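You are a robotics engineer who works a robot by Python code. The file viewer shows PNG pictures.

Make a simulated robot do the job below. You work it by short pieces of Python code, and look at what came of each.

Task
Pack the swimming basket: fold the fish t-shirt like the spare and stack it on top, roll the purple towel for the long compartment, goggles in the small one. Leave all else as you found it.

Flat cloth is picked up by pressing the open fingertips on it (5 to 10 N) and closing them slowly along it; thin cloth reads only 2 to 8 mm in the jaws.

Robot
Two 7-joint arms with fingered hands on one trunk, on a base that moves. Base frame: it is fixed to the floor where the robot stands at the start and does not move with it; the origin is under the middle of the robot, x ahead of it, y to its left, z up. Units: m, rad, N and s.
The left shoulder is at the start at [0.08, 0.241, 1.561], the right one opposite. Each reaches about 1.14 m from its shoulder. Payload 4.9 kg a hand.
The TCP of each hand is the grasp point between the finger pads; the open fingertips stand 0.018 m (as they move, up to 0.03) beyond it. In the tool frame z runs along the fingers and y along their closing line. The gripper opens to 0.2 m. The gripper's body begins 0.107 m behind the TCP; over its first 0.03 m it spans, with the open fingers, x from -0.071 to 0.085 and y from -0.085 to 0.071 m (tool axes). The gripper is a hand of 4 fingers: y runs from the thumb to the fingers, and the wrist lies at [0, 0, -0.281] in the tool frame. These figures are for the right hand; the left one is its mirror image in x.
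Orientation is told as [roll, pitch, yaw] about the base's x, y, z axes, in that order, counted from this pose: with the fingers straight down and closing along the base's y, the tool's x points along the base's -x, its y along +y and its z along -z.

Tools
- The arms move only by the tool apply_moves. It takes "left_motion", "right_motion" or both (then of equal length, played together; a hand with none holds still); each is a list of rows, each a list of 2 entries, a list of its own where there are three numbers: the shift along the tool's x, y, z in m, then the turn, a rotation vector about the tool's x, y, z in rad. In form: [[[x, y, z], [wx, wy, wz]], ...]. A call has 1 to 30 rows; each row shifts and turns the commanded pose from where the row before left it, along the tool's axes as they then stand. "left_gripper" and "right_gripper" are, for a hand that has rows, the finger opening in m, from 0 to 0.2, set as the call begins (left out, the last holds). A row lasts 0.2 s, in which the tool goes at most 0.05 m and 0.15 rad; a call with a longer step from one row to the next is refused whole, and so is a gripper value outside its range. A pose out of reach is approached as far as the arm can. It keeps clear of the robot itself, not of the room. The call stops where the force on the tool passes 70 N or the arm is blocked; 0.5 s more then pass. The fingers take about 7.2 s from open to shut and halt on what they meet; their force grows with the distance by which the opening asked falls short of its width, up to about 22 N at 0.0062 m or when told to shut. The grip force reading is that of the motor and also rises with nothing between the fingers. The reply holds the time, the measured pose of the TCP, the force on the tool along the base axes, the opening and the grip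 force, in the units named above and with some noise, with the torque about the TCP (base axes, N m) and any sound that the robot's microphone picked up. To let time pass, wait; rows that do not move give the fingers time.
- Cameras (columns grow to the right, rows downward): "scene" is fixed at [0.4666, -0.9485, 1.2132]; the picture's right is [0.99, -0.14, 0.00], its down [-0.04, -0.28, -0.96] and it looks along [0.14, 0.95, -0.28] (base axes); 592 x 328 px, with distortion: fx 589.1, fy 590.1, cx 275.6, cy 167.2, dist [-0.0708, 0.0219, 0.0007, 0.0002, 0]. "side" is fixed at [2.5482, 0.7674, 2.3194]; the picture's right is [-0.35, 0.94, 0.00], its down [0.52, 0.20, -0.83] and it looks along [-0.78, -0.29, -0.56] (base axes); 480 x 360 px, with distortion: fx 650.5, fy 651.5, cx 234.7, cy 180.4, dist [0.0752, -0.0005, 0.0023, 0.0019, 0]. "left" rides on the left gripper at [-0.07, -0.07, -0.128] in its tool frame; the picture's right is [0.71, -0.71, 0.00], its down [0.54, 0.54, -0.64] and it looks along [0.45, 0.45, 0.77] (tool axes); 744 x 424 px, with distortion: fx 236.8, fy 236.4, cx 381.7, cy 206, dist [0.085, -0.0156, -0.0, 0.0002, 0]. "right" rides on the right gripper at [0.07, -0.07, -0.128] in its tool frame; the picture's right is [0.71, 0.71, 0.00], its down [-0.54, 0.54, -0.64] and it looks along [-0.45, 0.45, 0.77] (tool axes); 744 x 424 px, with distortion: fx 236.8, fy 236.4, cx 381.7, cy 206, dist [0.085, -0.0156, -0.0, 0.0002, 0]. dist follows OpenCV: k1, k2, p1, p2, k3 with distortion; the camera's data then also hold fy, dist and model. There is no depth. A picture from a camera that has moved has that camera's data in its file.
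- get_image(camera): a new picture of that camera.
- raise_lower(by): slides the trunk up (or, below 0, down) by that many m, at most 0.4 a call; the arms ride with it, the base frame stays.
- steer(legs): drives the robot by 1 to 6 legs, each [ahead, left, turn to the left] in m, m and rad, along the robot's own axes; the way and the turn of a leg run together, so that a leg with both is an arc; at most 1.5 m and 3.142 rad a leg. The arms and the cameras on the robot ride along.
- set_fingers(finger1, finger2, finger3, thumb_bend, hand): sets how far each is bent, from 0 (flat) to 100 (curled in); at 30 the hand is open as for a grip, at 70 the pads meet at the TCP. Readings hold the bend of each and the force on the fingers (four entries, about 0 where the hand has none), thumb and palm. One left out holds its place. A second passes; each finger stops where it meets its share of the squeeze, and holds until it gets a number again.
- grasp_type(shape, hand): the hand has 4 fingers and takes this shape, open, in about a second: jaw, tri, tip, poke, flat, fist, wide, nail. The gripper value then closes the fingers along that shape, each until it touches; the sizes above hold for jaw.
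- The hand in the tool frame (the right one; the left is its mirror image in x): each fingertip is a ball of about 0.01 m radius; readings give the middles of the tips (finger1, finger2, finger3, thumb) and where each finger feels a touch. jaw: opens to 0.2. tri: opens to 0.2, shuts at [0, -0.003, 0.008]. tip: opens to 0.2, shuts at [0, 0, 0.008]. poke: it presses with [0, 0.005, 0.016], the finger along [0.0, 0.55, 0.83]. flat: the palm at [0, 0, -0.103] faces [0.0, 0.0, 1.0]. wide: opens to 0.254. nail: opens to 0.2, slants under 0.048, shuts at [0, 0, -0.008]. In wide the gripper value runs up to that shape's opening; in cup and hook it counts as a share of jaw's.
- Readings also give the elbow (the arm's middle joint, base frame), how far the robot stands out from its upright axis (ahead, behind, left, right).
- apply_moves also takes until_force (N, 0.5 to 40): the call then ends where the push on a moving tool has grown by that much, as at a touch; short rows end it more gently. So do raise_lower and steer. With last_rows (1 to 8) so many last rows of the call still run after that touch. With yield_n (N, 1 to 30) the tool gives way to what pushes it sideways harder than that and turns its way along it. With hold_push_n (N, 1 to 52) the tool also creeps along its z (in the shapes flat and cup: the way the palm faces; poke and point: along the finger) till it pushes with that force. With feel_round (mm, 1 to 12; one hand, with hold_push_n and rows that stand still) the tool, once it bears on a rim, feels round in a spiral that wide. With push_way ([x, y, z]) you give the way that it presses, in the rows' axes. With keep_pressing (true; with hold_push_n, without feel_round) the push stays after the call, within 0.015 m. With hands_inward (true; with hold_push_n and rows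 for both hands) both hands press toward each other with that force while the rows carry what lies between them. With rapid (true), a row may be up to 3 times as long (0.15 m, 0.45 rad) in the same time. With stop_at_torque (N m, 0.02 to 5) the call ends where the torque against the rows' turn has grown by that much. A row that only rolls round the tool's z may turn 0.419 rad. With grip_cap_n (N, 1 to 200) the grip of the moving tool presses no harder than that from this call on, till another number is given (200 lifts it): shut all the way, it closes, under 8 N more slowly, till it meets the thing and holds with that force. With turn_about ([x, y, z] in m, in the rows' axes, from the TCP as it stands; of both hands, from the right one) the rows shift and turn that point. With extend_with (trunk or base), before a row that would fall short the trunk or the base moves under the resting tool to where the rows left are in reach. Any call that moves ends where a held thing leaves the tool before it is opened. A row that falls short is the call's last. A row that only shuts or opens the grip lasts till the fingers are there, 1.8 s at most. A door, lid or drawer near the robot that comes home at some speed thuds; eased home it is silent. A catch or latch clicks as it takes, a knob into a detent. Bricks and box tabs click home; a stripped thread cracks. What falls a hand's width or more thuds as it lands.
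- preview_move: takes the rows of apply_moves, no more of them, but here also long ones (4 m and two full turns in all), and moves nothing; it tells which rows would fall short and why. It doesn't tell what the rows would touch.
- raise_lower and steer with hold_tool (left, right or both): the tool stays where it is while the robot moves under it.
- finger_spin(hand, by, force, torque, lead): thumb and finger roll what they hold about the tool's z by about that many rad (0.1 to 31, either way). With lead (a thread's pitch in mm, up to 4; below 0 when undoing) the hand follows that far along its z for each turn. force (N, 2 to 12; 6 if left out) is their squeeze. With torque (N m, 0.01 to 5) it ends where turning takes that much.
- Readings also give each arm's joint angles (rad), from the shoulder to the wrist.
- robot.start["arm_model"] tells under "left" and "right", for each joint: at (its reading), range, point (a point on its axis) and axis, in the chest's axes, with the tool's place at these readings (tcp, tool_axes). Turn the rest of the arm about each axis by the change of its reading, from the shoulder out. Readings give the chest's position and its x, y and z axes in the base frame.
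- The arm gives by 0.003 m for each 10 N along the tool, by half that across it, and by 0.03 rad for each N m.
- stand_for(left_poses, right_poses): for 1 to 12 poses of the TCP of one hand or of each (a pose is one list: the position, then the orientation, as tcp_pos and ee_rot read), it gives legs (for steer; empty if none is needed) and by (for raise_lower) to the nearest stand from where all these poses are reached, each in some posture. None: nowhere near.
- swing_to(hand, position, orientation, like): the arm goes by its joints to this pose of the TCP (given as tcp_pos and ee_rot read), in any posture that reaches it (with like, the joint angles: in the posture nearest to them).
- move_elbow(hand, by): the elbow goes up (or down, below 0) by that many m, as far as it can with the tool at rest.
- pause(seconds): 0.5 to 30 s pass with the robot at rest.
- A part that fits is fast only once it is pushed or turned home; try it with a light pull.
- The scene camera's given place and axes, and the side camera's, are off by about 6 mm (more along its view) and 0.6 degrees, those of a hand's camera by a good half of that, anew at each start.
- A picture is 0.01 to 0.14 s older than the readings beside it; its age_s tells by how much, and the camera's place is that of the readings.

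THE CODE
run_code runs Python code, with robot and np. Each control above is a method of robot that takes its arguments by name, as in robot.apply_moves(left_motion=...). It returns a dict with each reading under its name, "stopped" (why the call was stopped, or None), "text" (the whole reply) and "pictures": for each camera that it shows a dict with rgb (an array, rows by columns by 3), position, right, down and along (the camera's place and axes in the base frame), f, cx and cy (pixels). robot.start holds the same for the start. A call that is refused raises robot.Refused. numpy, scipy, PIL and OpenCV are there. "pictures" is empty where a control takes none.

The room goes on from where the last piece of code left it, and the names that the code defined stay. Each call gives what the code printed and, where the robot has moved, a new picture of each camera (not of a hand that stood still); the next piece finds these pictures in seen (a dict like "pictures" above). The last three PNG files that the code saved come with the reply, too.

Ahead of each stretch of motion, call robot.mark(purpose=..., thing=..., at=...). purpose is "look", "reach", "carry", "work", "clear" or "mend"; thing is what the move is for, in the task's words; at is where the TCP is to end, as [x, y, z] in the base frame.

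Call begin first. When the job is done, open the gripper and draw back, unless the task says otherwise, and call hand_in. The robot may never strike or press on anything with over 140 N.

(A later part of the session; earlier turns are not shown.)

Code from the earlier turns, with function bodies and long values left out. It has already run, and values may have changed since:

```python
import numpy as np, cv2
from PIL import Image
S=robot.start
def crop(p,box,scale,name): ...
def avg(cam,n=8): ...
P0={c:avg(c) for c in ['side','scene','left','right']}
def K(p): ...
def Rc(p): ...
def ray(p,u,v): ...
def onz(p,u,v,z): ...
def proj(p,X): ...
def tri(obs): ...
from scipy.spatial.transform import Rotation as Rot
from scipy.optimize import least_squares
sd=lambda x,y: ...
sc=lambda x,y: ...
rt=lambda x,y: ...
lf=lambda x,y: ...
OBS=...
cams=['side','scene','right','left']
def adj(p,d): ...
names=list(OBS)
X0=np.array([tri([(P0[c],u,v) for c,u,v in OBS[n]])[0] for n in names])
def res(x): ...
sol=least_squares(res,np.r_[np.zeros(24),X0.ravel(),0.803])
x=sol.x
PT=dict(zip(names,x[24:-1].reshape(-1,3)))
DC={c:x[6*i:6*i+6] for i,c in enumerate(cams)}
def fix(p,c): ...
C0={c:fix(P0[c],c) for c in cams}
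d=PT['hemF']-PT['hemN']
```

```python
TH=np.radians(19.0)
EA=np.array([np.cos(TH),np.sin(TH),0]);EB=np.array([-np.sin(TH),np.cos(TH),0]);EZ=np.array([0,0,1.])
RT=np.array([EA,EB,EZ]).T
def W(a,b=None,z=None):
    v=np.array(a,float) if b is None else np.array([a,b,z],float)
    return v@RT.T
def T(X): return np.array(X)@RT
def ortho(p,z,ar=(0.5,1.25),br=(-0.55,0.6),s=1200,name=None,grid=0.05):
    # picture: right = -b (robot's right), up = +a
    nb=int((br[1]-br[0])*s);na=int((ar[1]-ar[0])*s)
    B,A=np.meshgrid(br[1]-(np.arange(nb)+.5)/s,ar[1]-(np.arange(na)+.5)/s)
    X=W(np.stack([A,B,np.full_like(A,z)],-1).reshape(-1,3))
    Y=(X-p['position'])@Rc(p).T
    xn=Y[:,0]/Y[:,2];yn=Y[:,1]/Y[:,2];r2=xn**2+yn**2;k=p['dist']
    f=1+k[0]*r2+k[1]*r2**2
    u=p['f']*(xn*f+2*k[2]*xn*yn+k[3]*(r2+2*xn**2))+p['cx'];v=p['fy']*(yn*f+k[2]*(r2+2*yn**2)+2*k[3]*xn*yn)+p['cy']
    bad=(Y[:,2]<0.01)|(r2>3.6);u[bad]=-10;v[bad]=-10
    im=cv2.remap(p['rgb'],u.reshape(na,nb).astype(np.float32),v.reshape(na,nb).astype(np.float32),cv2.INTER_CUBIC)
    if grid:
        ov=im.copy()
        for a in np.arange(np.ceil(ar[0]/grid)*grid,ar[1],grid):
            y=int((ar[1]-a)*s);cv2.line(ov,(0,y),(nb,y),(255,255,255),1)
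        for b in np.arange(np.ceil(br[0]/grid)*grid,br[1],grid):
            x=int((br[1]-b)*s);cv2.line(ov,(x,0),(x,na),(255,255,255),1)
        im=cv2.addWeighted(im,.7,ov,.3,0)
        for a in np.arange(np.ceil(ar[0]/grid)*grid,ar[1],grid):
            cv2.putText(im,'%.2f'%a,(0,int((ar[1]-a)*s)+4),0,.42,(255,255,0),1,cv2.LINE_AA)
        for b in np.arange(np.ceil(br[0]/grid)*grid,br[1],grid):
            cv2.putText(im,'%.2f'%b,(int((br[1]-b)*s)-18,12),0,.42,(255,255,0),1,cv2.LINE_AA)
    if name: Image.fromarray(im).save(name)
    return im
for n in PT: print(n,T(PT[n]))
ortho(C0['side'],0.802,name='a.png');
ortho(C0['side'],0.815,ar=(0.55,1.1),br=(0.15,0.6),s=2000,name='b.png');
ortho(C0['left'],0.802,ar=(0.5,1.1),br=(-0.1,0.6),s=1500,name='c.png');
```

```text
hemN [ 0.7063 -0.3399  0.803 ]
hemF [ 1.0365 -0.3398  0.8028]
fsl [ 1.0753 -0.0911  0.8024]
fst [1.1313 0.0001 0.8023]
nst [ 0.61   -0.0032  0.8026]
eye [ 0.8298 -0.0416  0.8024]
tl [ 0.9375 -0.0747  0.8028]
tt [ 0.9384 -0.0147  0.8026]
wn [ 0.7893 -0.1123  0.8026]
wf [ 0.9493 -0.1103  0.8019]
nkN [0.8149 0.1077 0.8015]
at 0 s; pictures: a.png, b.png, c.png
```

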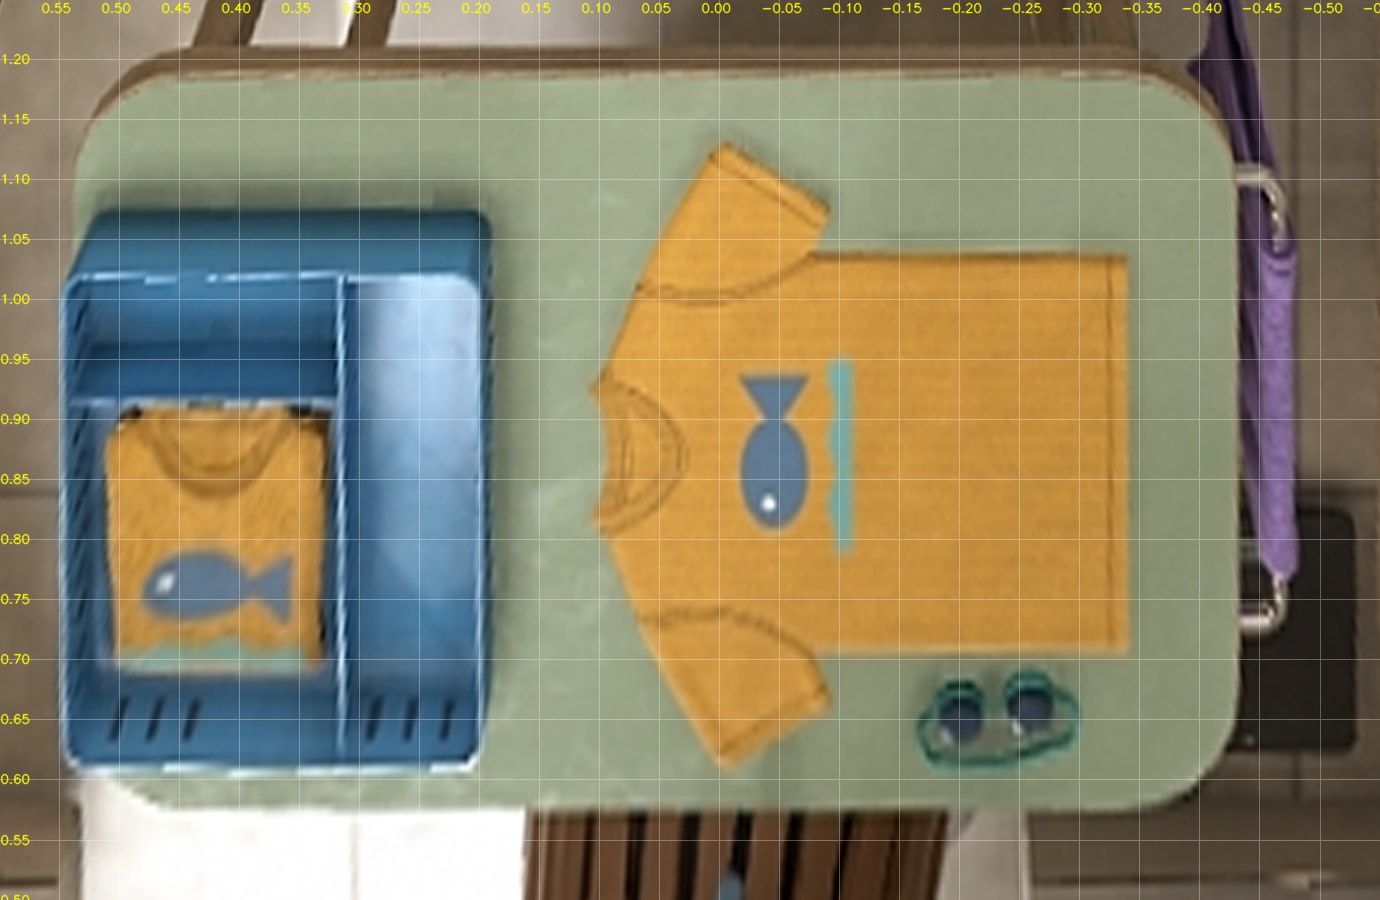

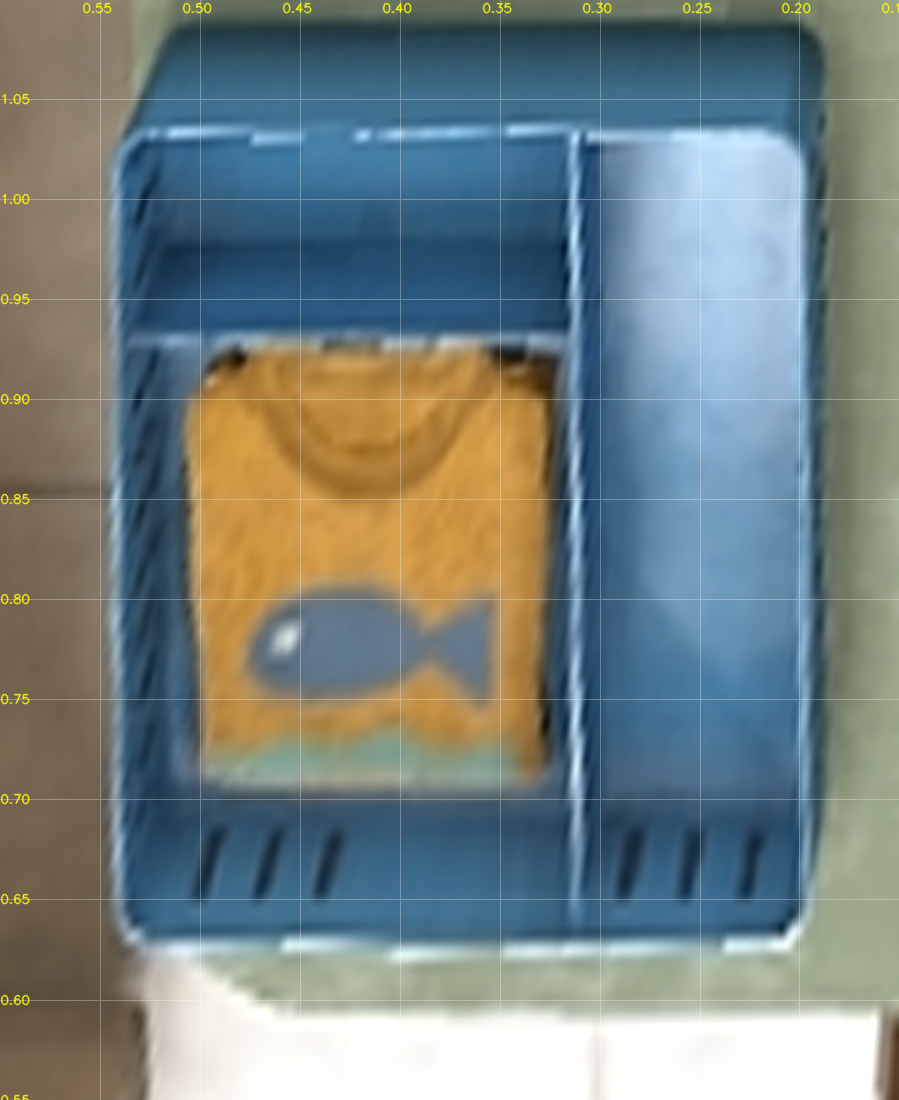

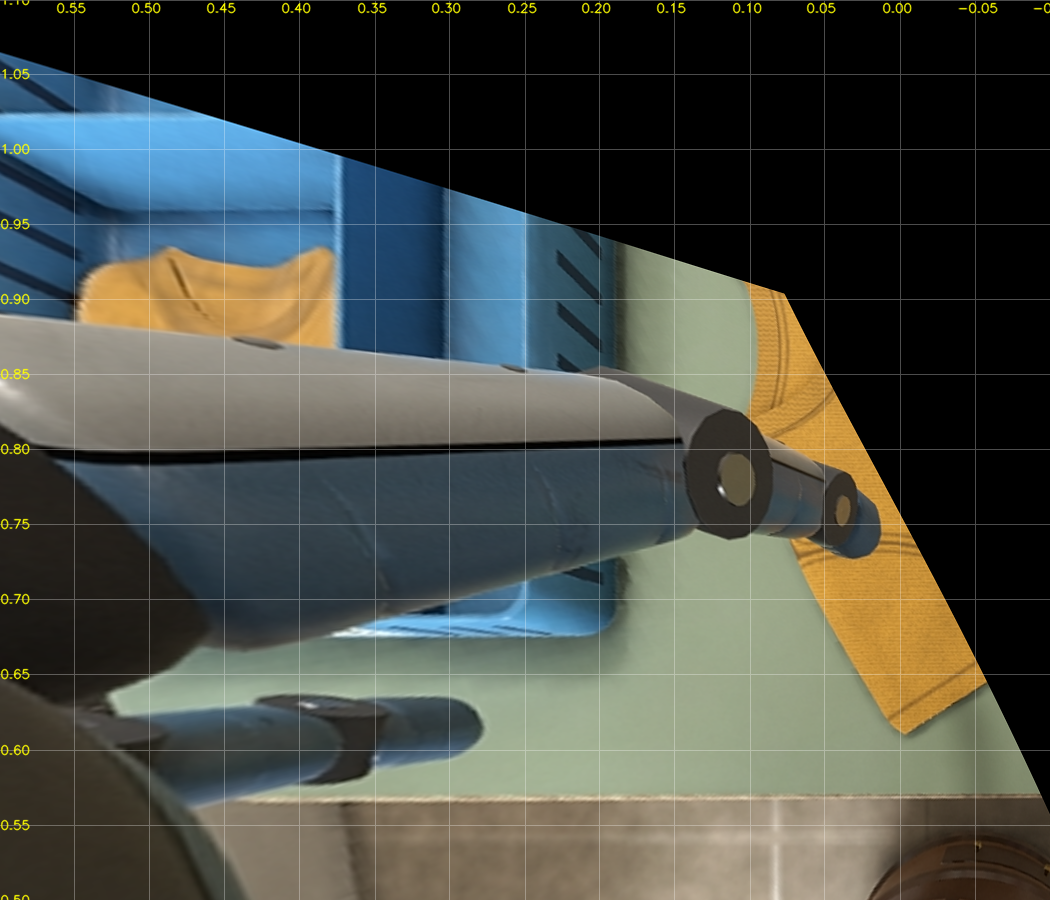

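```python
AM=S['arm_model']
R0=np.diag([-1.,1,-1])
def Rof(rpy): return Rot.from_euler('xyz',rpy).as_matrix()@R0
def rpyof(R): return Rot.from_matrix(R@R0).as_euler('xyz')
def fk(h,q):
    m=AM[h];R=np.eye(3);t=np.zeros(3);pts=[]
    for i in range(7):
        p=np.array(m['point'][i]);ax=np.array(m['axis'][i]);ax=ax/np.linalg.norm(ax)
        pts.append(R@p+t)
        Ri=Rot.from_rotvec(ax*(q[i]-m['at'][i])).as_matrix()
        t=R@(p-Ri@p)+t;R=R@Ri
    return R@np.array(m['tcp'])+t,R@np.array(m['tool_axes']).T,np.array(pts)
print(fk('right',AM['left']['at']))
print(fk('left',np.zeros(7)))
print(fk('right',np.zeros(7)))
# basket
s9=lambda x,y:(C0['side'],310+x/9-.5,195+y/9-.5)
l3=lambda x,y:(C0['left'],x/3-.5,y/3-.5)
s3=lambda x,y:(C0['scene'],150+x/3-.5,90+y/3-.5)
r4=lambda x,y:(C0['right'],220+x/4-.5,120+y/4-.5)
def tt(o):
    X,e=tri(o);return T(X),e
print('divider/outer wall',tt([s9(1118,645),l3(119,897)]))
print('divider/far wall',tt([s9(565,815),s3(597,130)]))
print('rim far right',tt([s9(250,808),s3(660,138)]))
s8=lambda x,y:(C0['side'],120+x/8-.5,210+y/8-.5)
print('rail near bend',tt([s8(252,165),s3(850,662),r4(188,318)]))
print('rail far bend',tt([s8(152,705),s3(1313,512)]))
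print('towel near top',tt([s8(240,200),s3(925,612),r4(155,408)]))
print('towel far top',tt([s8(160,590),s3(1268,506)]))
for n,uv in [('tow bottom outer',(310,108)),('tow bottom inner',(330,127))]:
    for z in (0.55,0.5,0.45): print(n,z,T(onz(*r4(*uv),z)))
for n,uv in [('far bottom outer',(180,1040)),('far bottom inner',(215,1032))]:
    for z in (0.55,0.5,0.45): print(n,z,T(onz(*s8(*uv),z)))
for uv in [(750,55),(975,195),(645,235),(870,330)]:
    print('bin',T(onz(*r4(*uv),0.0)),T(onz(*r4(*uv),0.25)))
for uv in [(120,110),(90,207)]:
    print('dresser',T(onz(C0['side'],*uv,0.85)))
print('dresser foot',T(onz(C0['side'],100,345,0.0)),T(onz(C0['side'],130,235,0.0)))
Image.fromarray(P0['right']['rgb']).resize((1488,848),Image.BICUBIC).save('a.png')
Image.fromarray(P0['side']['rgb']).resize((1440,1080),Image.BICUBIC).save('b.png')
```

```text
(array([ 0.5417, -0.2115, -0.6122]), array([[ 1.    , -0.0003,  0.0056],
       [-0.0003, -1.    ,  0.001 ],
       [ 0.0056, -0.001 , -1.    ]]), array([[ 0.0743, -0.2435,  0.1103],
       [ 0.0747, -0.2434, -0.    ],
       [ 0.1081, -0.3196, -0.1052],
       [ 0.221 , -0.4757, -0.3553],
       [ 0.3372, -0.4018, -0.3698],
       [ 0.5402, -0.2118, -0.3315],
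       [ 0.5406, -0.2118, -0.4015]]))
(array([ 0.0782,  0.2403, -1.1399]), array([[-0.0004,  1.    ,  0.0032],
       [ 1.    ,  0.0004,  0.0016],
       [ 0.0016,  0.0032, -1.    ]]), array([[ 0.0743,  0.2384,  0.1111],
       [ 0.0747,  0.2386,  0.0008],
       [ 0.0751,  0.2387, -0.1333],
       [ 0.1175,  0.2392, -0.4462],
       [ 0.0764,  0.2394, -0.5784],
       [ 0.0773,  0.2399, -0.8592],
       [ 0.0775,  0.24  , -0.9292]]))
(array([ 0.0784, -0.2416, -1.1406]), array([[-0.0002,  1.    ,  0.0033],
       [ 1.    ,  0.0002,  0.0015],
       [ 0.0015,  0.0033, -1.    ]]), array([[ 0.0743, -0.2435,  0.1103],
       [ 0.0747, -0.2433, -0.    ],
       [ 0.0752, -0.2431, -0.1341],
       [ 0.1176, -0.2426, -0.447 ],
       [ 0.0766, -0.2423, -0.5792],
       [ 0.0776, -0.242 , -0.8599],
       [ 0.0778, -0.2419, -0.9299]]))
divider/outer wall (array([0.9613, 0.5255, 0.8434]), [array([ 0.2, -0.3]), array([ 0. , -0.7])])
divider/far wall (array([1.0671, 0.3023, 0.8445]), [array([-0.5,  0.8]), array([-0.8, -0.8])])
rim far right (array([1.0666, 0.193 , 0.853 ]), [array([ 0.8, -1.2]), array([1.3, 1.2])])
rail near bend (array([ 0.6957, -0.4723,  0.7671]), [array([ 0.7, -0.1]), array([ 1.1, -0.1]), array([-0.9, -0.8])])
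rail far bend (array([ 1.0582, -0.4696,  0.7642]), [array([-0.2,  0.1]), array([-0.4, -0.2])])
towel near top (array([ 0.7418, -0.4726,  0.7823]), [array([ 0.2, -0. ]), array([0.2, 0.1]), array([-0.4, -0.1])])
towel far top (array([ 1.0073, -0.473 ,  0.7813]), [array([-0.3,  0.2]), array([-0.7, -0.3])])
tow bottom outer 0.55 [ 0.7059 -0.4744  0.55  ]
tow bottom outer 0.5 [ 0.7363 -0.4807  0.5   ]
tow bottom outer 0.45 [ 0.7667 -0.4871  0.45  ]
tow bottom inner 0.55 [ 0.7131 -0.4605  0.55  ]
tow bottom inner 0.5 [ 0.7441 -0.4656  0.5   ]
tow bottom inner 0.45 [ 0.7752 -0.4707  0.45  ]
far bottom outer 0.55 [ 1.0459 -0.4756  0.55  ]
far bottom outer 0.5 [ 1.0003 -0.4862  0.5   ]
far bottom outer 0.45 [ 0.9547 -0.4967  0.45  ]
far bottom inner 0.55 [ 1.041  -0.4607  0.55  ]
far bottom inner 0.5 [ 0.9952 -0.4708  0.5   ]
far bottom inner 0.45 [ 0.9495 -0.4809  0.45  ]
bin [ 0.7393 -0.0913  0.    ] [ 0.6559 -0.1628  0.25  ]
bin [0.7766 0.2721 0.    ] [0.6847 0.1179 0.25  ]
bin [ 1.0235 -0.0923  0.    ] [ 0.8754 -0.1635  0.25  ]
bin [1.0278 0.2815 0.    ] [0.8787 0.1252 0.25  ]
dresser [-0.1251 -0.7269  0.85  ]
dresser [ 0.6644 -0.7059  0.85  ]
dresser foot [ 0.5805 -0.7803  0.    ] [-0.227  -0.7717  0.    ]
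at 0 s; pictures: a.png, b.png
```

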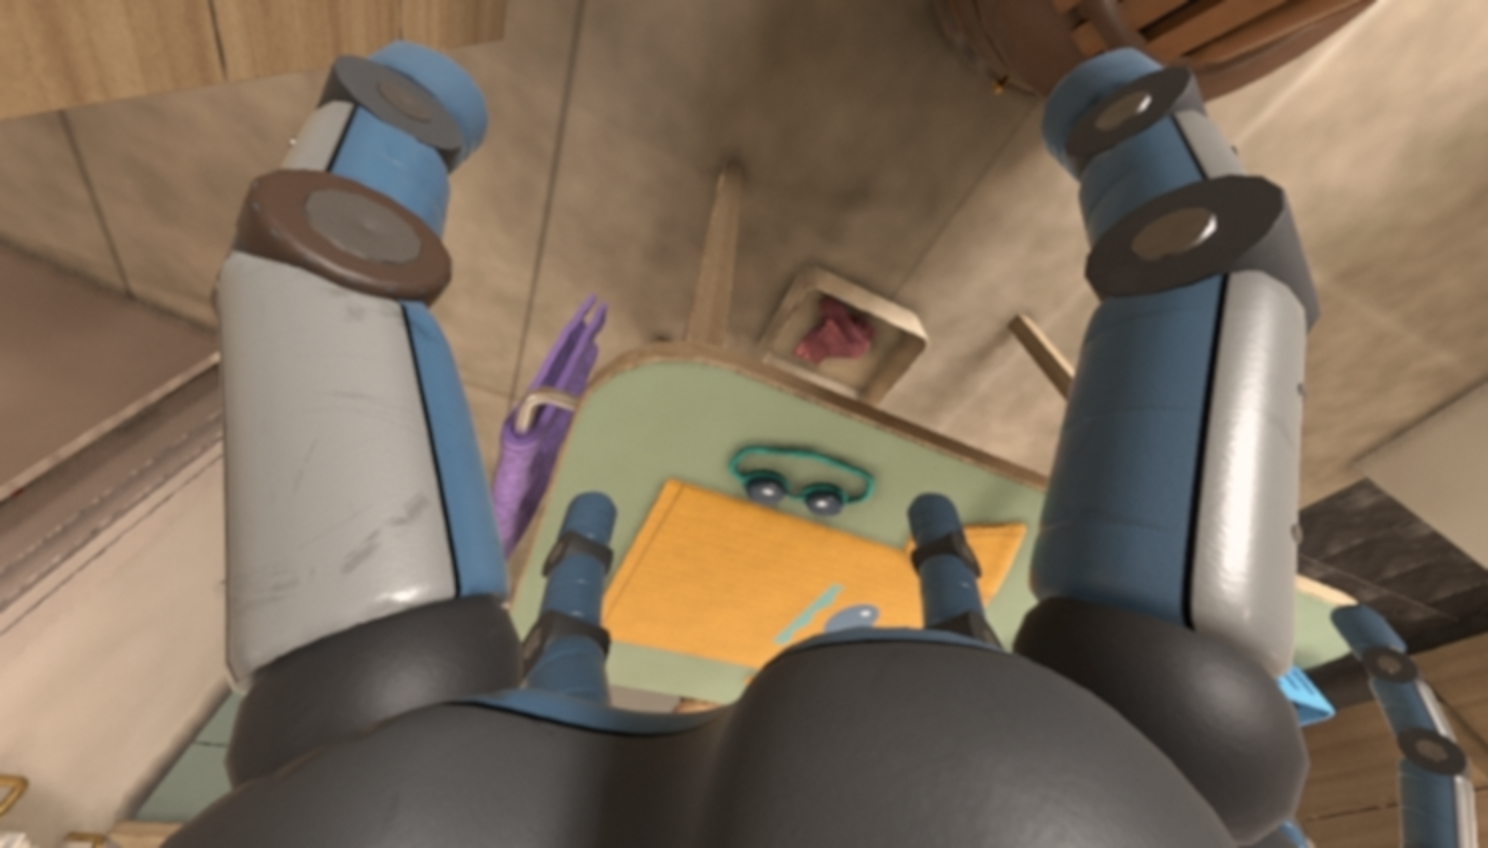

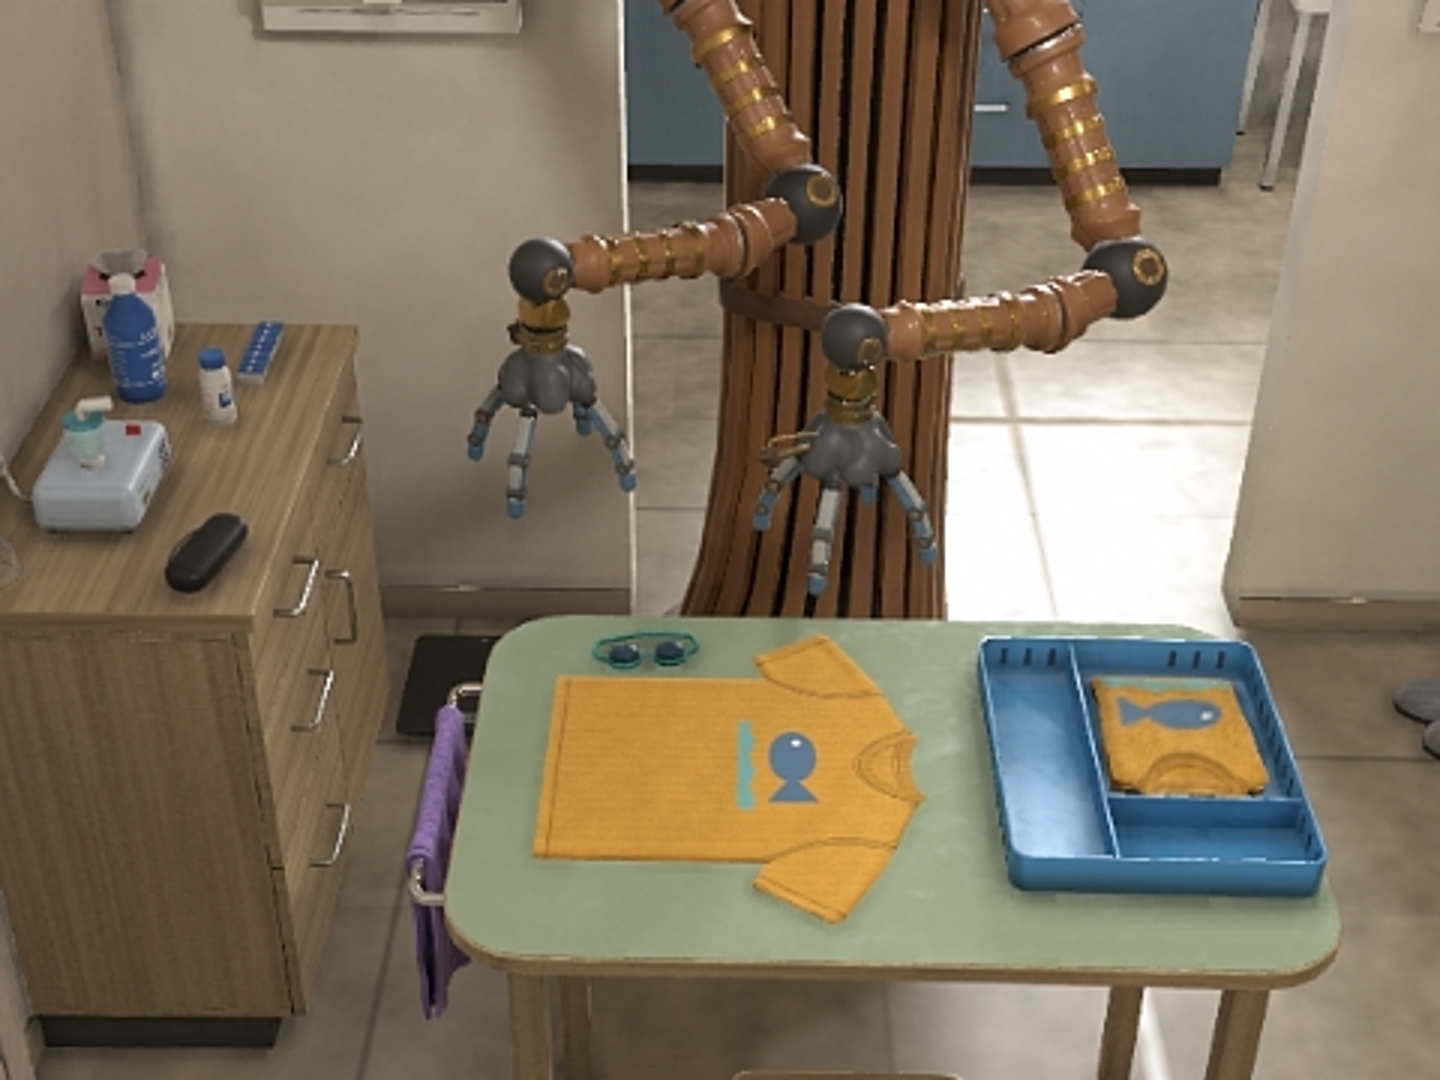

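```python
LAST={}
def show(r,keys=('tcp','f')):
    global LAST
    LAST=r
    print('t',r['clock'],'stopped',r['stopped'])
    for h in ('left','right'):
        if h+'_tcp_pos' in r:
            R=RT.T@Rof(r[h+'_ee_rot'])
            print(h,'T',T(r[h+'_tcp_pos']),'rpyT',np.degrees(rpyof(R)).round(1),'F',T(r[h+'_ft_force']).round(1),'w',r[h+'_grip_width'],'gf',r[h+'_finger_force'],'ff',r[h+'_finger forces'])
    return r
robot.mark(purpose='reach',thing='fish t-shirt',at=list(W(0.783,0.06,0.81)))
tgt=W(0.22,-0.08,0)[:2]-np.array([0.0012,0.0015])
th=TH-0.005
V=np.array([[np.sin(th),-(1-np.cos(th))],[1-np.cos(th),np.sin(th)]])/th
leg=np.linalg.solve(V,tgt);print(leg)
r=show(robot.steer(legs=[[float(leg[0]),float(leg[1]),float(th)]]))
print(r['robot x, y, heading'],T([*r['robot x, y, heading'][:2],0]))
r=robot.grasp_type(shape='tip',hand='left')
r=robot.grasp_type(shape='tip',hand='right')
show(r);print(r['text'])
```

```text
[ 0.2299 -0.0435]
t 2.3 stopped None
left T [0.7632 0.1298 0.9463] rpyT [-0.1  0.  -0.1] F [-0.6 -0.5 -1.3] w 0.1999 gf 0.0 ff [0.1, 0.1, 0.0, 0.0, 0.1, 0.1]
right T [ 0.768  -0.2743  0.9683] rpyT [-0.1  0.  -0.2] F [ 1.6 -0.   0.3] w 0.1999 gf 0.0 ff [0.0, 0.0, 0.1, 0.0, 0.0, 0.0]
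[0.2268, -0.0063, 0.329] [ 0.2124 -0.0798  0.    ]
t 4.1 stopped None
left T [0.7652 0.1299 0.9453] rpyT [-0.1  0.1 -0.2] F [-0.9 -1.3 -0.1] w 0.1995 gf 0.0 ff [0.0, 0.1, 0.0, 0.1, 0.0, 0.1]
right T [ 0.7699 -0.2743  0.9673] rpyT [-0.1  0.1 -0.2] F [-0.9  0.8  0.2] w 0.1999 gf 0.0 ff [0.1, 0.1, 0.1, 0.1, 0.0, 0.1]
clock: 4.1
left_tcp_pos: [0.6812, 0.3719, 0.9453]
left_ee_rot: [-0.002, 0.002, 0.328]
left_ft_force: [-0.4, -1.5, -0.1]
left_wrist_torque: [0.34, -0.25, 0.04]
left_grip_width: 0.1995
left_finger_force: 0.0
left_shape: tip
left_bend: [0.0, 30.0, 0.0, 30.0]
left_finger forces: [0.0, 0.1, 0.0, 0.1, 0.0, 0.1]
left_fingertips: [[-0.1457, 0.0004, -0.0132], [0.0006, 0.11, 0.0082], [0.1462, 0.0007, -0.0137], [-0.0003, -0.1104, 0.0077]]
left_joint angles: [1.162, 0.67, -1.759, 1.887, 0.661, -1.703, 2.323]
left_elbow: [0.291, 0.516, 1.206]
right_tcp_pos: [0.8173, -0.0087, 0.9673]
right_ee_rot: [-0.002, 0.002, 0.328]
right_ft_force: [-1.1, 0.5, 0.2]
right_wrist_torque: [0.02, -0.41, -0.07]
right_grip_width: 0.1999
right_finger_force: 0.0
right_shape: tip
right_bend: [0.0, 30.0, 0.0, 30.0]
right_finger forces: [0.1, 0.1, 0.1, 0.1, 0.0, 0.1]
right_fingertips: [[0.1448, -0.0001, -0.013], [-0.0007, 0.1093, 0.0088], [-0.1455, -0.0001, -0.0126], [0.0004, -0.1094, 0.0075]]
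right_joint angles: [-1.281, 0.749, 1.754, 1.906, -0.74, -1.695, -2.22]
right_elbow: [0.413, 0.093, 1.229]
trunk travel left (down, up): [-0.579, 0.261]
robot x, y, heading: [0.227, -0.0063, 0.329]
stands out: [0.71, 0.3, 0.57, 0.34]
chest position: [0.2349, -0.0013, 1.5612]
chest axes: [[0.9465, 0.3226, -0.0034], [-0.3226, 0.9465, -0.0015], [0.0028, 0.0025, 1.0]]
at 4 s; pictures: scene, right, left, side
```

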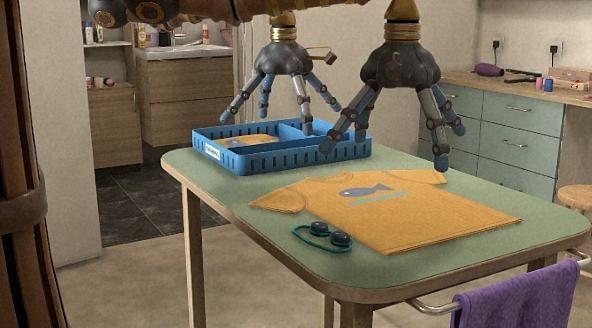

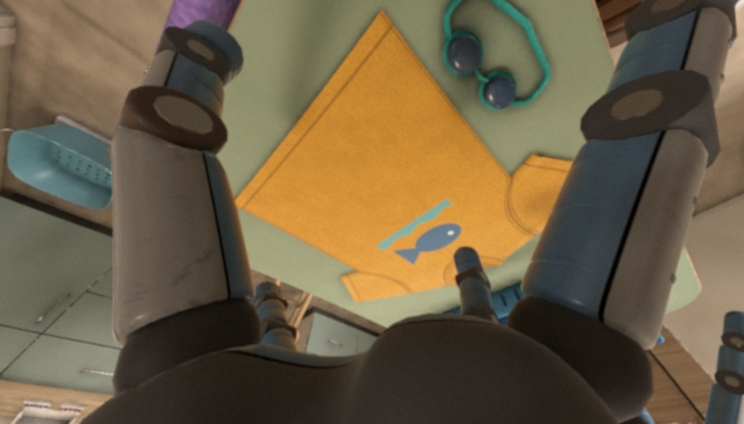

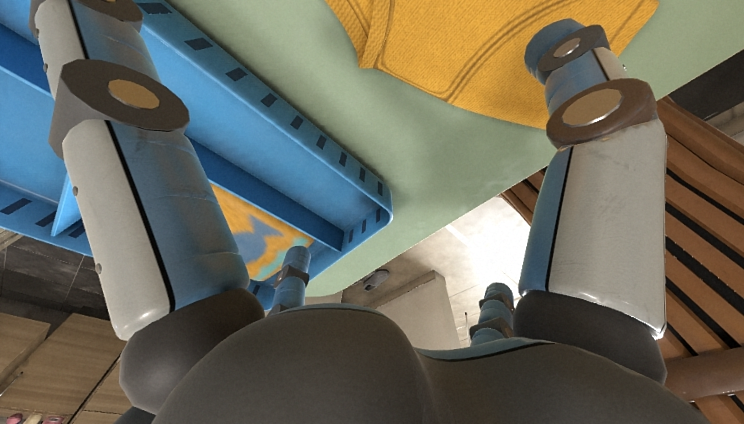

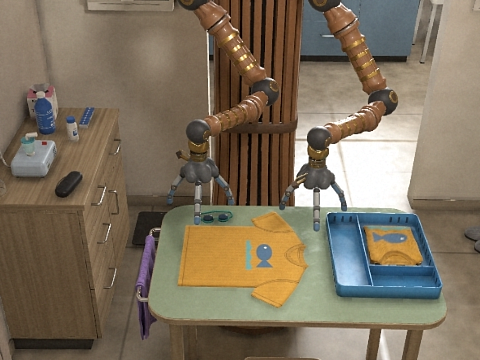

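```python
def pic(c,n=4): return fix(avg(c,n),c)
C1={c:pic(c) for c in cams}
ortho(C1['left'],0.802,ar=(0.6,1.0),br=(-0.05,0.35),s=2500,name='a.png',grid=0.02);
ortho(C1['right'],0.802,ar=(0.55,1.15),br=(-0.45,0.15),s=1800,name='b.png');
crop(C1['scene'],(180,20,480,200),4.5,'c.png')
```

```text
at 4 s; pictures: a.png, b.png, c.png
```

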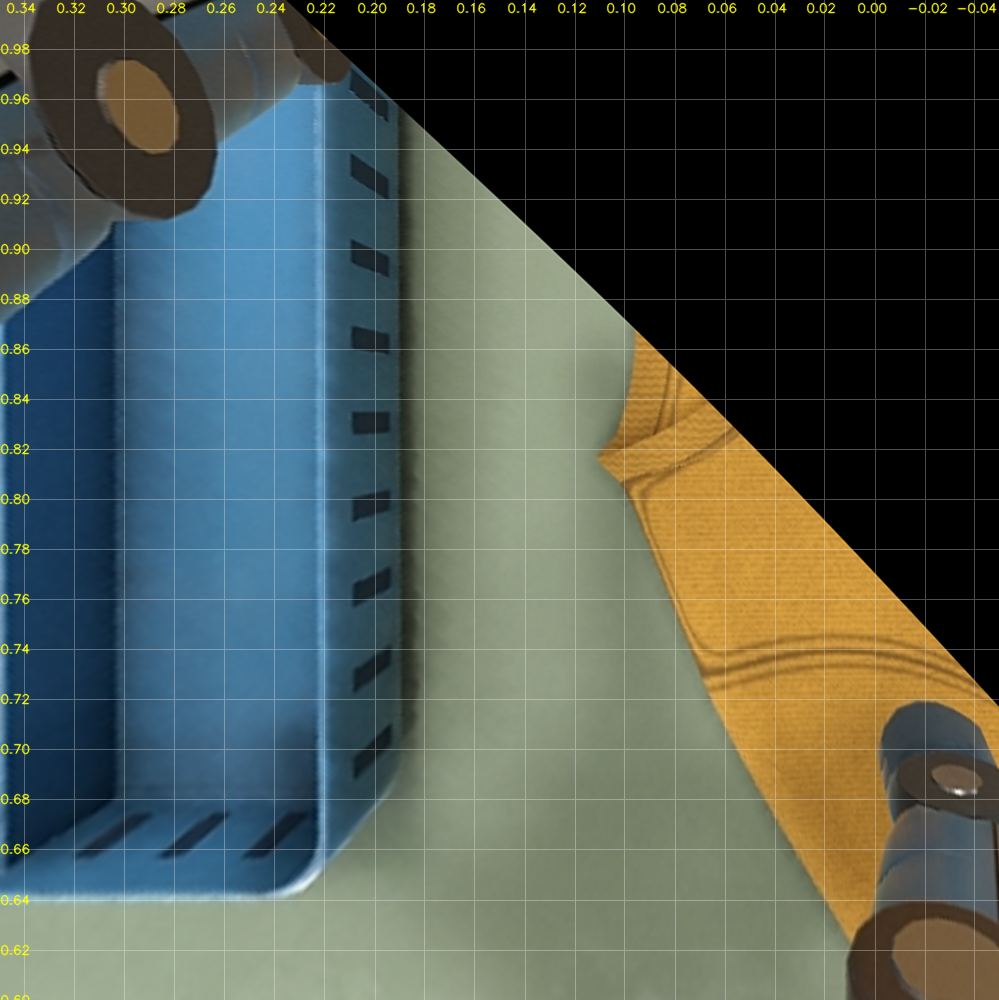

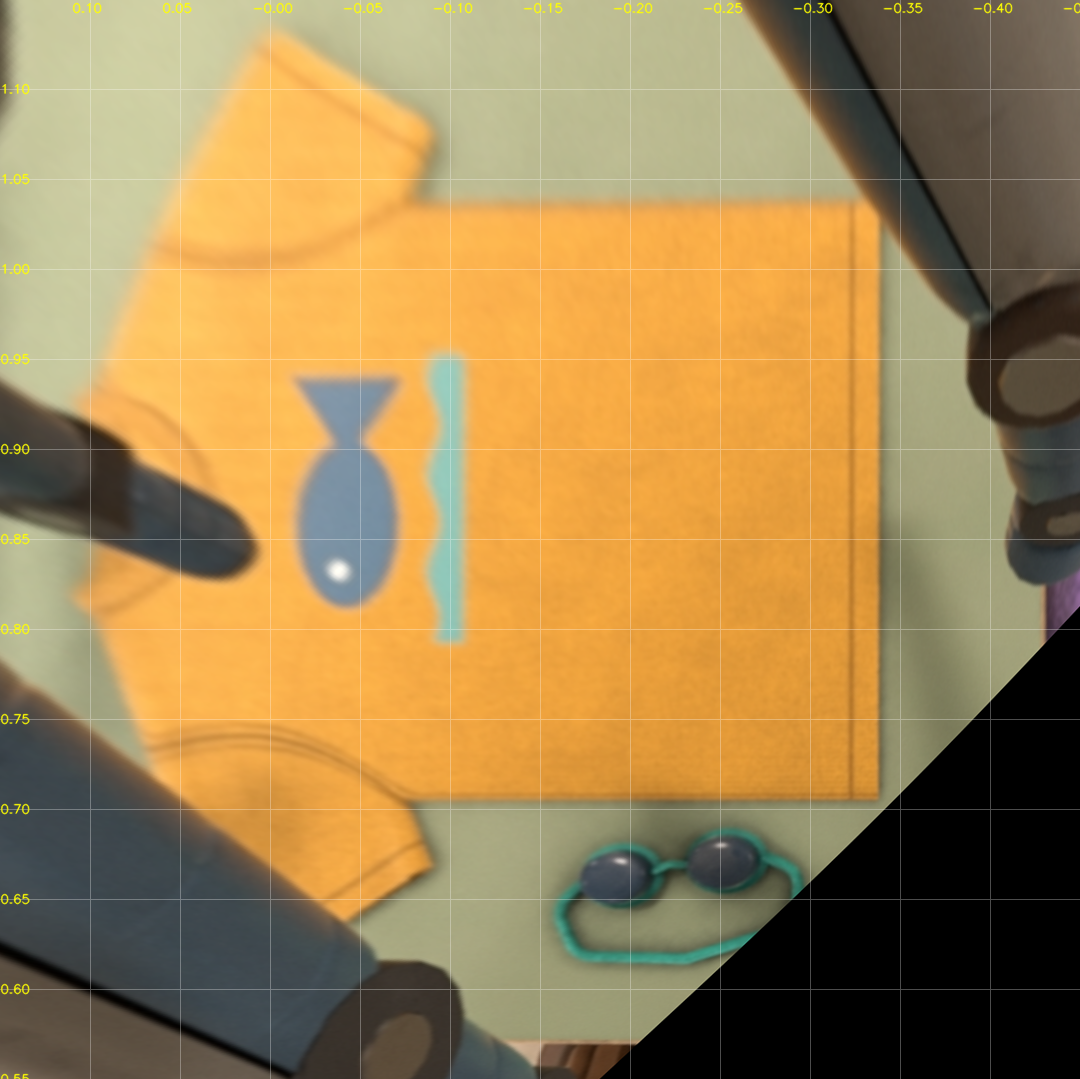

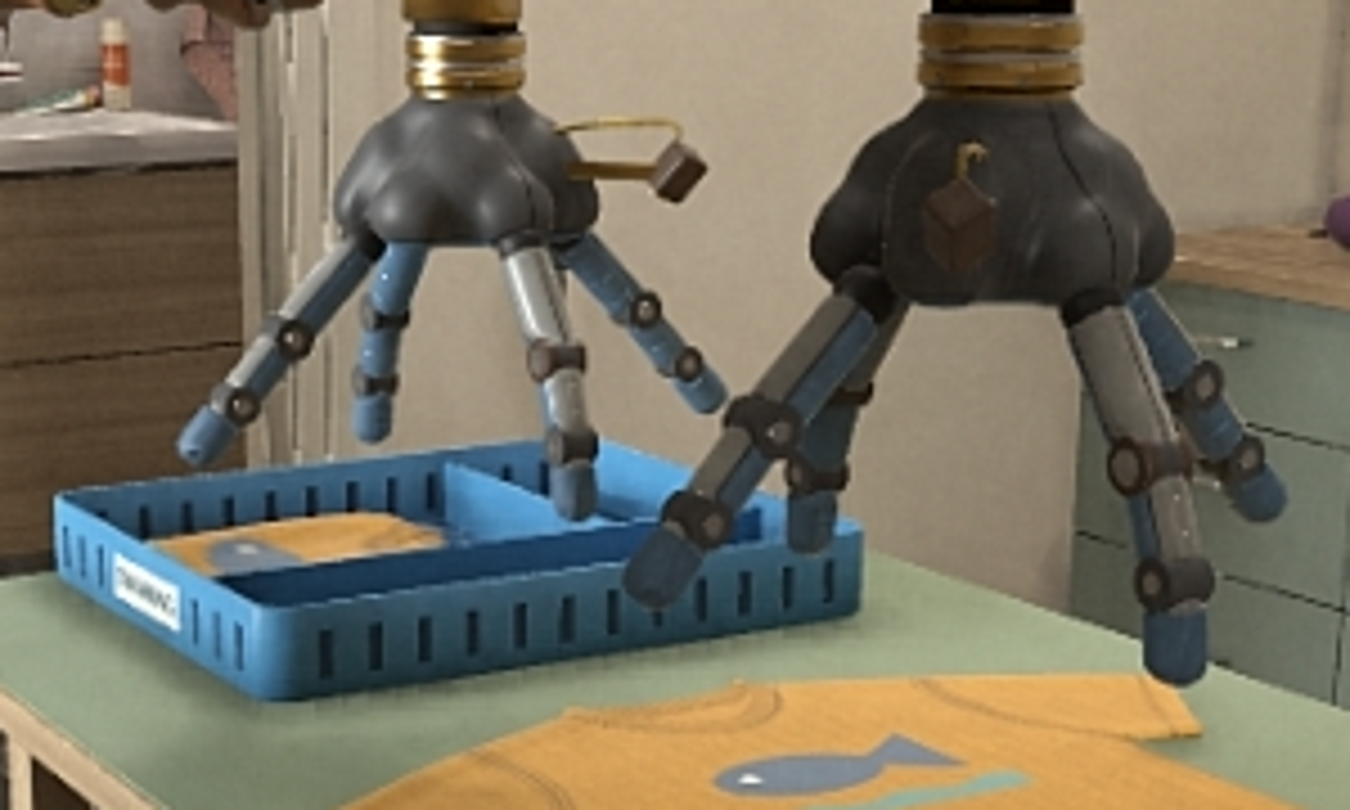

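```python
from scipy.spatial.transform import Slerp
from scipy.interpolate import PchipInterpolator, CubicSpline
def RTool(yaw=-90,la=0,lb=0):
    """tool rotation in table frame. yaw deg; la/lb: wrist leans toward +a / +b by deg"""
    return Rot.from_euler('y',la,degrees=True).as_matrix()@Rot.from_euler('x',-lb,degrees=True).as_matrix()@Rot.from_euler('z',yaw,degrees=True).as_matrix()@R0
def meas(h,r=None):
    r=r or LAST
    return T(r[h+'_tcp_pos']),RT.T@Rof(r[h+'_ee_rot'])
def chest(r=None):
    r=r or LAST
    return np.array(r['chest position']),np.array(r['chest axes']).T
def fkT(h,q,ch=None):
    c,Rch=ch or chest()
    p,R,pts=fk(h,q)
    return T(c+Rch@p),RT.T@Rch@R,T(c+pts@Rch.T)
def ik(h,p,R,q0,ch=None,w=0.02):
    rg=np.array(AM[h]['range']);q0=np.clip(np.array(q0,float),rg[:,0]+.03,rg[:,1]-.03)
    def f(q):
        pp,RR,_=fkT(h,q,ch)
        return np.r_[(pp-p)*10,Rot.from_matrix(RR@R.T).as_rotvec()*3,w*(q-q0)]
    s=least_squares(f,q0,bounds=(rg[:,0]+.02,rg[:,1]-.02))
    return s.x,np.linalg.norm(s.fun[:6])
for h in('left','right'):
    print(fkT(h,LAST[h+'_joint angles'])[0],meas(h)[0])
qa=np.array(LAST['right_joint angles'])
qb,e=ik('right',np.array([0.783,-0.322,0.95]),RTool(),[1.0,0.5,-1.6,1.88,0.6,-1.7,0.75]);print(qb,e)
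for s in np.linspace(0,1,9):
    p,R,pts=fkT('right',qa+(qb-qa)*s)
    tips=p+np.array([[.146,0,-.013],[-.146,0,-.013],[0,.11,.008],[0,-.11,.008]])@R.T
    print(round(s,2),p,R[:,2],'low',tips[:,2].min().round(3),'elbow',pts[3])
```

```text
[0.7626 0.129  0.948 ] [0.7652 0.1299 0.9453]
[ 0.7662 -0.2757  0.9688] [ 0.7699 -0.2743  0.9673]
[ 1.1703  0.6135 -1.6498  1.8353  0.6217 -1.7414  0.615 ] 4.413518894616341e-05
0.0 [ 0.7662 -0.2757  0.9688] [ 0.0001  0.0005 -1.    ] low 0.961 elbow [ 0.4209 -0.0468  1.2287]
0.12 [ 0.9246 -0.3014  1.1048] [ 0.3325  0.0101 -0.9431] low 1.071 elbow [ 0.5015 -0.091   1.2354]
0.25 [ 1.0207 -0.3271  1.242 ] [ 0.5698 -0.0123 -0.8217] low 1.18 elbow [ 0.5616 -0.1539  1.2405]
0.38 [ 1.0669 -0.3335  1.34  ] [ 0.701  -0.0285 -0.7126] low 1.267 elbow [ 0.5978 -0.2283  1.2424]
0.5 [ 1.0807 -0.3223  1.3707] [ 0.7388 -0.0278 -0.6733] low 1.302 elbow [ 0.609 -0.307  1.24 ]
0.62 [ 1.069  -0.3093  1.3261] [ 0.6913 -0.0232 -0.7222] low 1.261 elbow [ 0.5956 -0.3836  1.233 ]
0.75 [ 1.0236 -0.3082  1.2197] [ 0.5522 -0.0263 -0.8333] low 1.161 elbow [ 0.5593 -0.4517  1.2221]
0.88 [ 0.9301 -0.3181  1.0817] [ 0.3156 -0.0276 -0.9485] low 1.041 elbow [ 0.5032 -0.5057  1.2084]
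1.0 [ 0.783 -0.322  0.95 ] [-0.  0. -1.] low 0.942 elbow [ 0.4323 -0.5402  1.1938]
at 4 s; pictures: none, as the robot has not moved
```

```python
robot.mark(purpose='reach',thing='fish t-shirt',at=list(W(0.783,-0.322,0.82)))
pt=np.array([0.783,-0.322,0.95])
try:
    r=show(robot.swing_to(hand='right',position=[float(v) for v in W(pt)],orientation=[float(v) for v in rpyof(RT@RTool())],like=[float(v) for v in qb]))
    print(r['text'])
except robot.Refused as e: print('refused',e)
```

```text
t 15.9 stopped None
left T [0.7649 0.1288 0.9457] rpyT [-0.1  0.1 -0.2] F [-0.2 -1.6 -1. ] w 0.1995 gf 0.0 ff [0.1, 0.1, 0.0, 0.0, 0.0, 0.0]
right T [ 0.7837 -0.3221  0.9496] rpyT [  0.1  -0.2 -90.1] F [1.1 0.5 1.2] w 0.1995 gf 0.1 ff [0.0, 0.0, 0.0, 0.0, 0.0, 0.1]
clock: 15.9
left_tcp_pos: [0.6813, 0.3708, 0.9457]
left_ee_rot: [-0.002, 0.002, 0.328]
left_ft_force: [0.3, -1.6, -1.0]
left_wrist_torque: [0.35, -0.19, 0.06]
left_grip_width: 0.1995
left_finger_force: 0.0
left_shape: tip
left_bend: [0.0, 30.0, 0.0, 30.0]
left_finger forces: [0.1, 0.1, 0.0, 0.0, 0.0, 0.0]
left_fingertips: [[-0.1457, 0.0004, -0.0132], [0.0006, 0.11, 0.0082], [0.1462, 0.0007, -0.0137], [-0.0003, -0.1104, 0.0077]]
left_joint angles: [1.164, 0.67, -1.761, 1.888, 0.661, -1.703, 2.321]
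left_elbow: [0.29, 0.516, 1.206]
right_tcp_pos: [0.8459, -0.0494, 0.9496]
right_ee_rot: [0.002, -0.004, -1.241]
right_ft_force: [0.9, 0.8, 1.2]
right_wrist_torque: [-0.01, 0.21, 0.0]
right_grip_width: 0.1995
right_finger_force: 0.1
right_shape: tip
right_bend: [0.0, 30.0, 0.0, 30.0]
right_finger forces: [0.0, 0.0, 0.0, 0.0, 0.0, 0.1]
right_fingertips: [[0.1451, 0.0003, -0.0132], [-0.0007, 0.1093, 0.0088], [-0.1462, 0.0001, -0.0128], [0.0004, -0.1094, 0.0075]]
right_joint angles: [1.187, 0.581, -1.639, 1.848, 0.586, -1.763, 0.592]
right_elbow: [0.574, -0.365, 1.186]
trunk travel left (down, up): [-0.579, 0.261]
robot x, y, heading: [0.227, -0.0063, 0.329]
stands out: [0.71, 0.3, 0.56, 0.54]
chest position: [0.2357, -0.0035, 1.5613]
chest axes: [[0.9465, 0.3226, -0.0035], [-0.3226, 0.9465, 0.0], [0.0033, 0.0011, 1.0]]
at 16 s; pictures: scene, right, side
```

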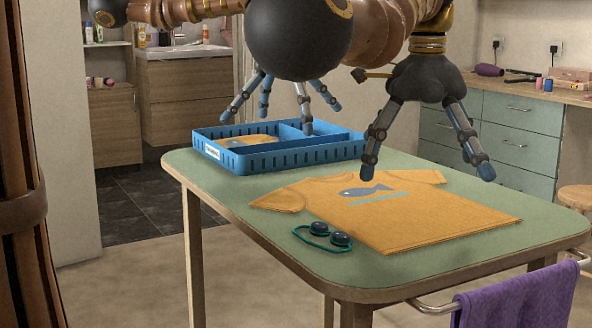

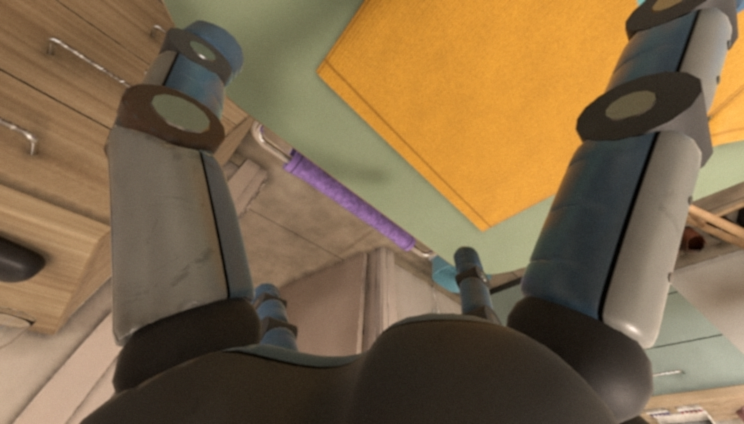

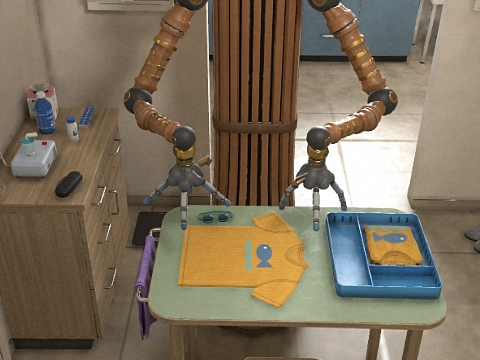

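```python
def rows_from(p0,R0_,poses):
    rows=[];p,R=p0,R0_
    for q,Q in poses:
        rows.append([[float(v) for v in R.T@(q-p)],[float(v) for v in Rot.from_matrix(R.T@Q).as_rotvec()]]);p,R=q,Q
    return rows
def ease(n,a=0.2):
    # trapezoid speed profile, n samples in (0,1]
    t=(np.arange(2000)+.5)/2000;v=np.minimum(1,np.minimum(t,1-t)/max(a,1e-6));s=np.cumsum(v)/v.sum()
    return np.interp(np.arange(1,n+1)/n,np.arange(1,2001)/2000,s)
def path(start,wps,n,ts=None,a=0.2):
    ps=np.array([start[0]]+[w[0] for w in wps],float);Rs=[start[1]]+[w[1] for w in wps]
    if ts is None:
        d=[max(np.linalg.norm(ps[i+1]-ps[i]),np.linalg.norm(Rot.from_matrix(Rs[i].T@Rs[i+1]).as_rotvec())/3,1e-4) for i in range(len(wps))]
        ts=np.r_[0,np.cumsum(d)]
    else: ts=np.r_[0,ts]
    ts=ts/ts[-1];s=np.clip(ease(n,a),0,1)
    P=PchipInterpolator(ts,ps)(s);Q=Slerp(ts,Rot.from_matrix(np.array(Rs)))(s).as_matrix()
    return list(zip(P,Q))
CMD={}
def cur(h): return CMD.get(h) or meas(h)
def run(L=None,R=None,gl=None,gr=None,preview=False,quiet=False,**kw):
    args={}
    for h,P,g in(('left',L,gl),('right',R,gr)):
        if P is not None:
            args[h+'_motion']=rows_from(*cur(h),P)
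            if g is not None and not preview: args[h+'_gripper']=float(g)
    if preview:
        for k,v in args.items(): print(k,len(v),'max step',max(np.linalg.norm(x[0]) for x in v).round(3),max(np.linalg.norm(x[1]) for x in v).round(3))
        print(robot.preview_move(**args)['text']);return
    r=robot.apply_moves(**args,**kw)
    global LAST
    LAST=r
    if not quiet: show(r)
    for h,P in(('left',L),('right',R)):
        if P is not None:
            ok=r['stopped'] is None and not any(k in kw for k in('hold_push_n','yield_n')) and np.linalg.norm(meas(h)[0]-P[-1][0])<0.006
            if ok: CMD[h]=P[-1]
            else: CMD.pop(h,None)
    extra=[l for l in r['text'].split('\n') if not l.startswith(('left_','right_','clock','trunk travel','robot x','stands out','chest '))]
    if extra: print(extra)
    return r
def tips(h,r=None):
    r=r or LAST;p,R=meas(h,r);return p+np.array(r[h+'_fingertips'])@R.T
A=np.array
RL=RTool(lb=-5);RR=RTool()
L=path(cur('left'),[(A([0.780,0.078,0.925]),RTool(yaw=-80,lb=-4)),(A([0.783,0.070,0.845]),RL)],27,ts=[.65,1])
R=path(cur('right'),[(A([0.783,-0.320,0.92]),RR),(A([0.783,-0.320,0.845]),RR)],27,ts=[.65,1])
robot.mark(purpose='reach',thing='fish t-shirt',at=list(W(0.783,0.07,0.825)))
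r=run(L,R,0.05,0.05)
print(r['left_fingertips'],r['left_bend'],r['right_fingertips']);print(tips('left'),tips('right'))
```

```text
t 22.1 stopped None
left T [0.7817 0.0702 0.8451] rpyT [ -0.3   5.  -89.8] F [ 0.6 -1.7 -0.7] w 0.0494 gf 0.0 ff [0.1, 0.0, 0.0, 0.0, 0.0, 0.0]
right T [ 0.7819 -0.3194  0.8454] rpyT [ -0.4   0.1 -90.1] F [-1.1  0.3  2. ] w 0.049 gf 0.1 ff [0.1, 0.0, 0.0, 0.0, 0.0, 0.0]
["left joints allow a turn about the tool's z of: [4.363, -2.618]", "right joints allow a turn about the tool's z of: [2.793, -4.189]"]
[[-0.1457, 0.0004, -0.0132], [-0.0001, 0.0351, 0.0085], [0.1462, 0.0007, -0.0137], [0.0001, -0.0349, 0.0079]] [0.0, 60.0, 0.0, 60.0] [[0.1451, 0.0003, -0.0126], [-0.0003, 0.0345, 0.0078], [-0.1445, 0.0, -0.0121], [0.0002, -0.0352, 0.0079]]
[[ 0.7826 -0.076   0.8456]
 [ 0.8167  0.071   0.8364]
 [ 0.782   0.2147  0.8714]
 [ 0.7467  0.0709  0.8374]] [[ 0.7826 -0.1743  0.8583]
 [ 0.8164 -0.3197  0.8374]
 [ 0.7817 -0.4639  0.8572]
 [ 0.7467 -0.3191  0.8377]]
at 22 s; pictures: scene, right, left, side
```

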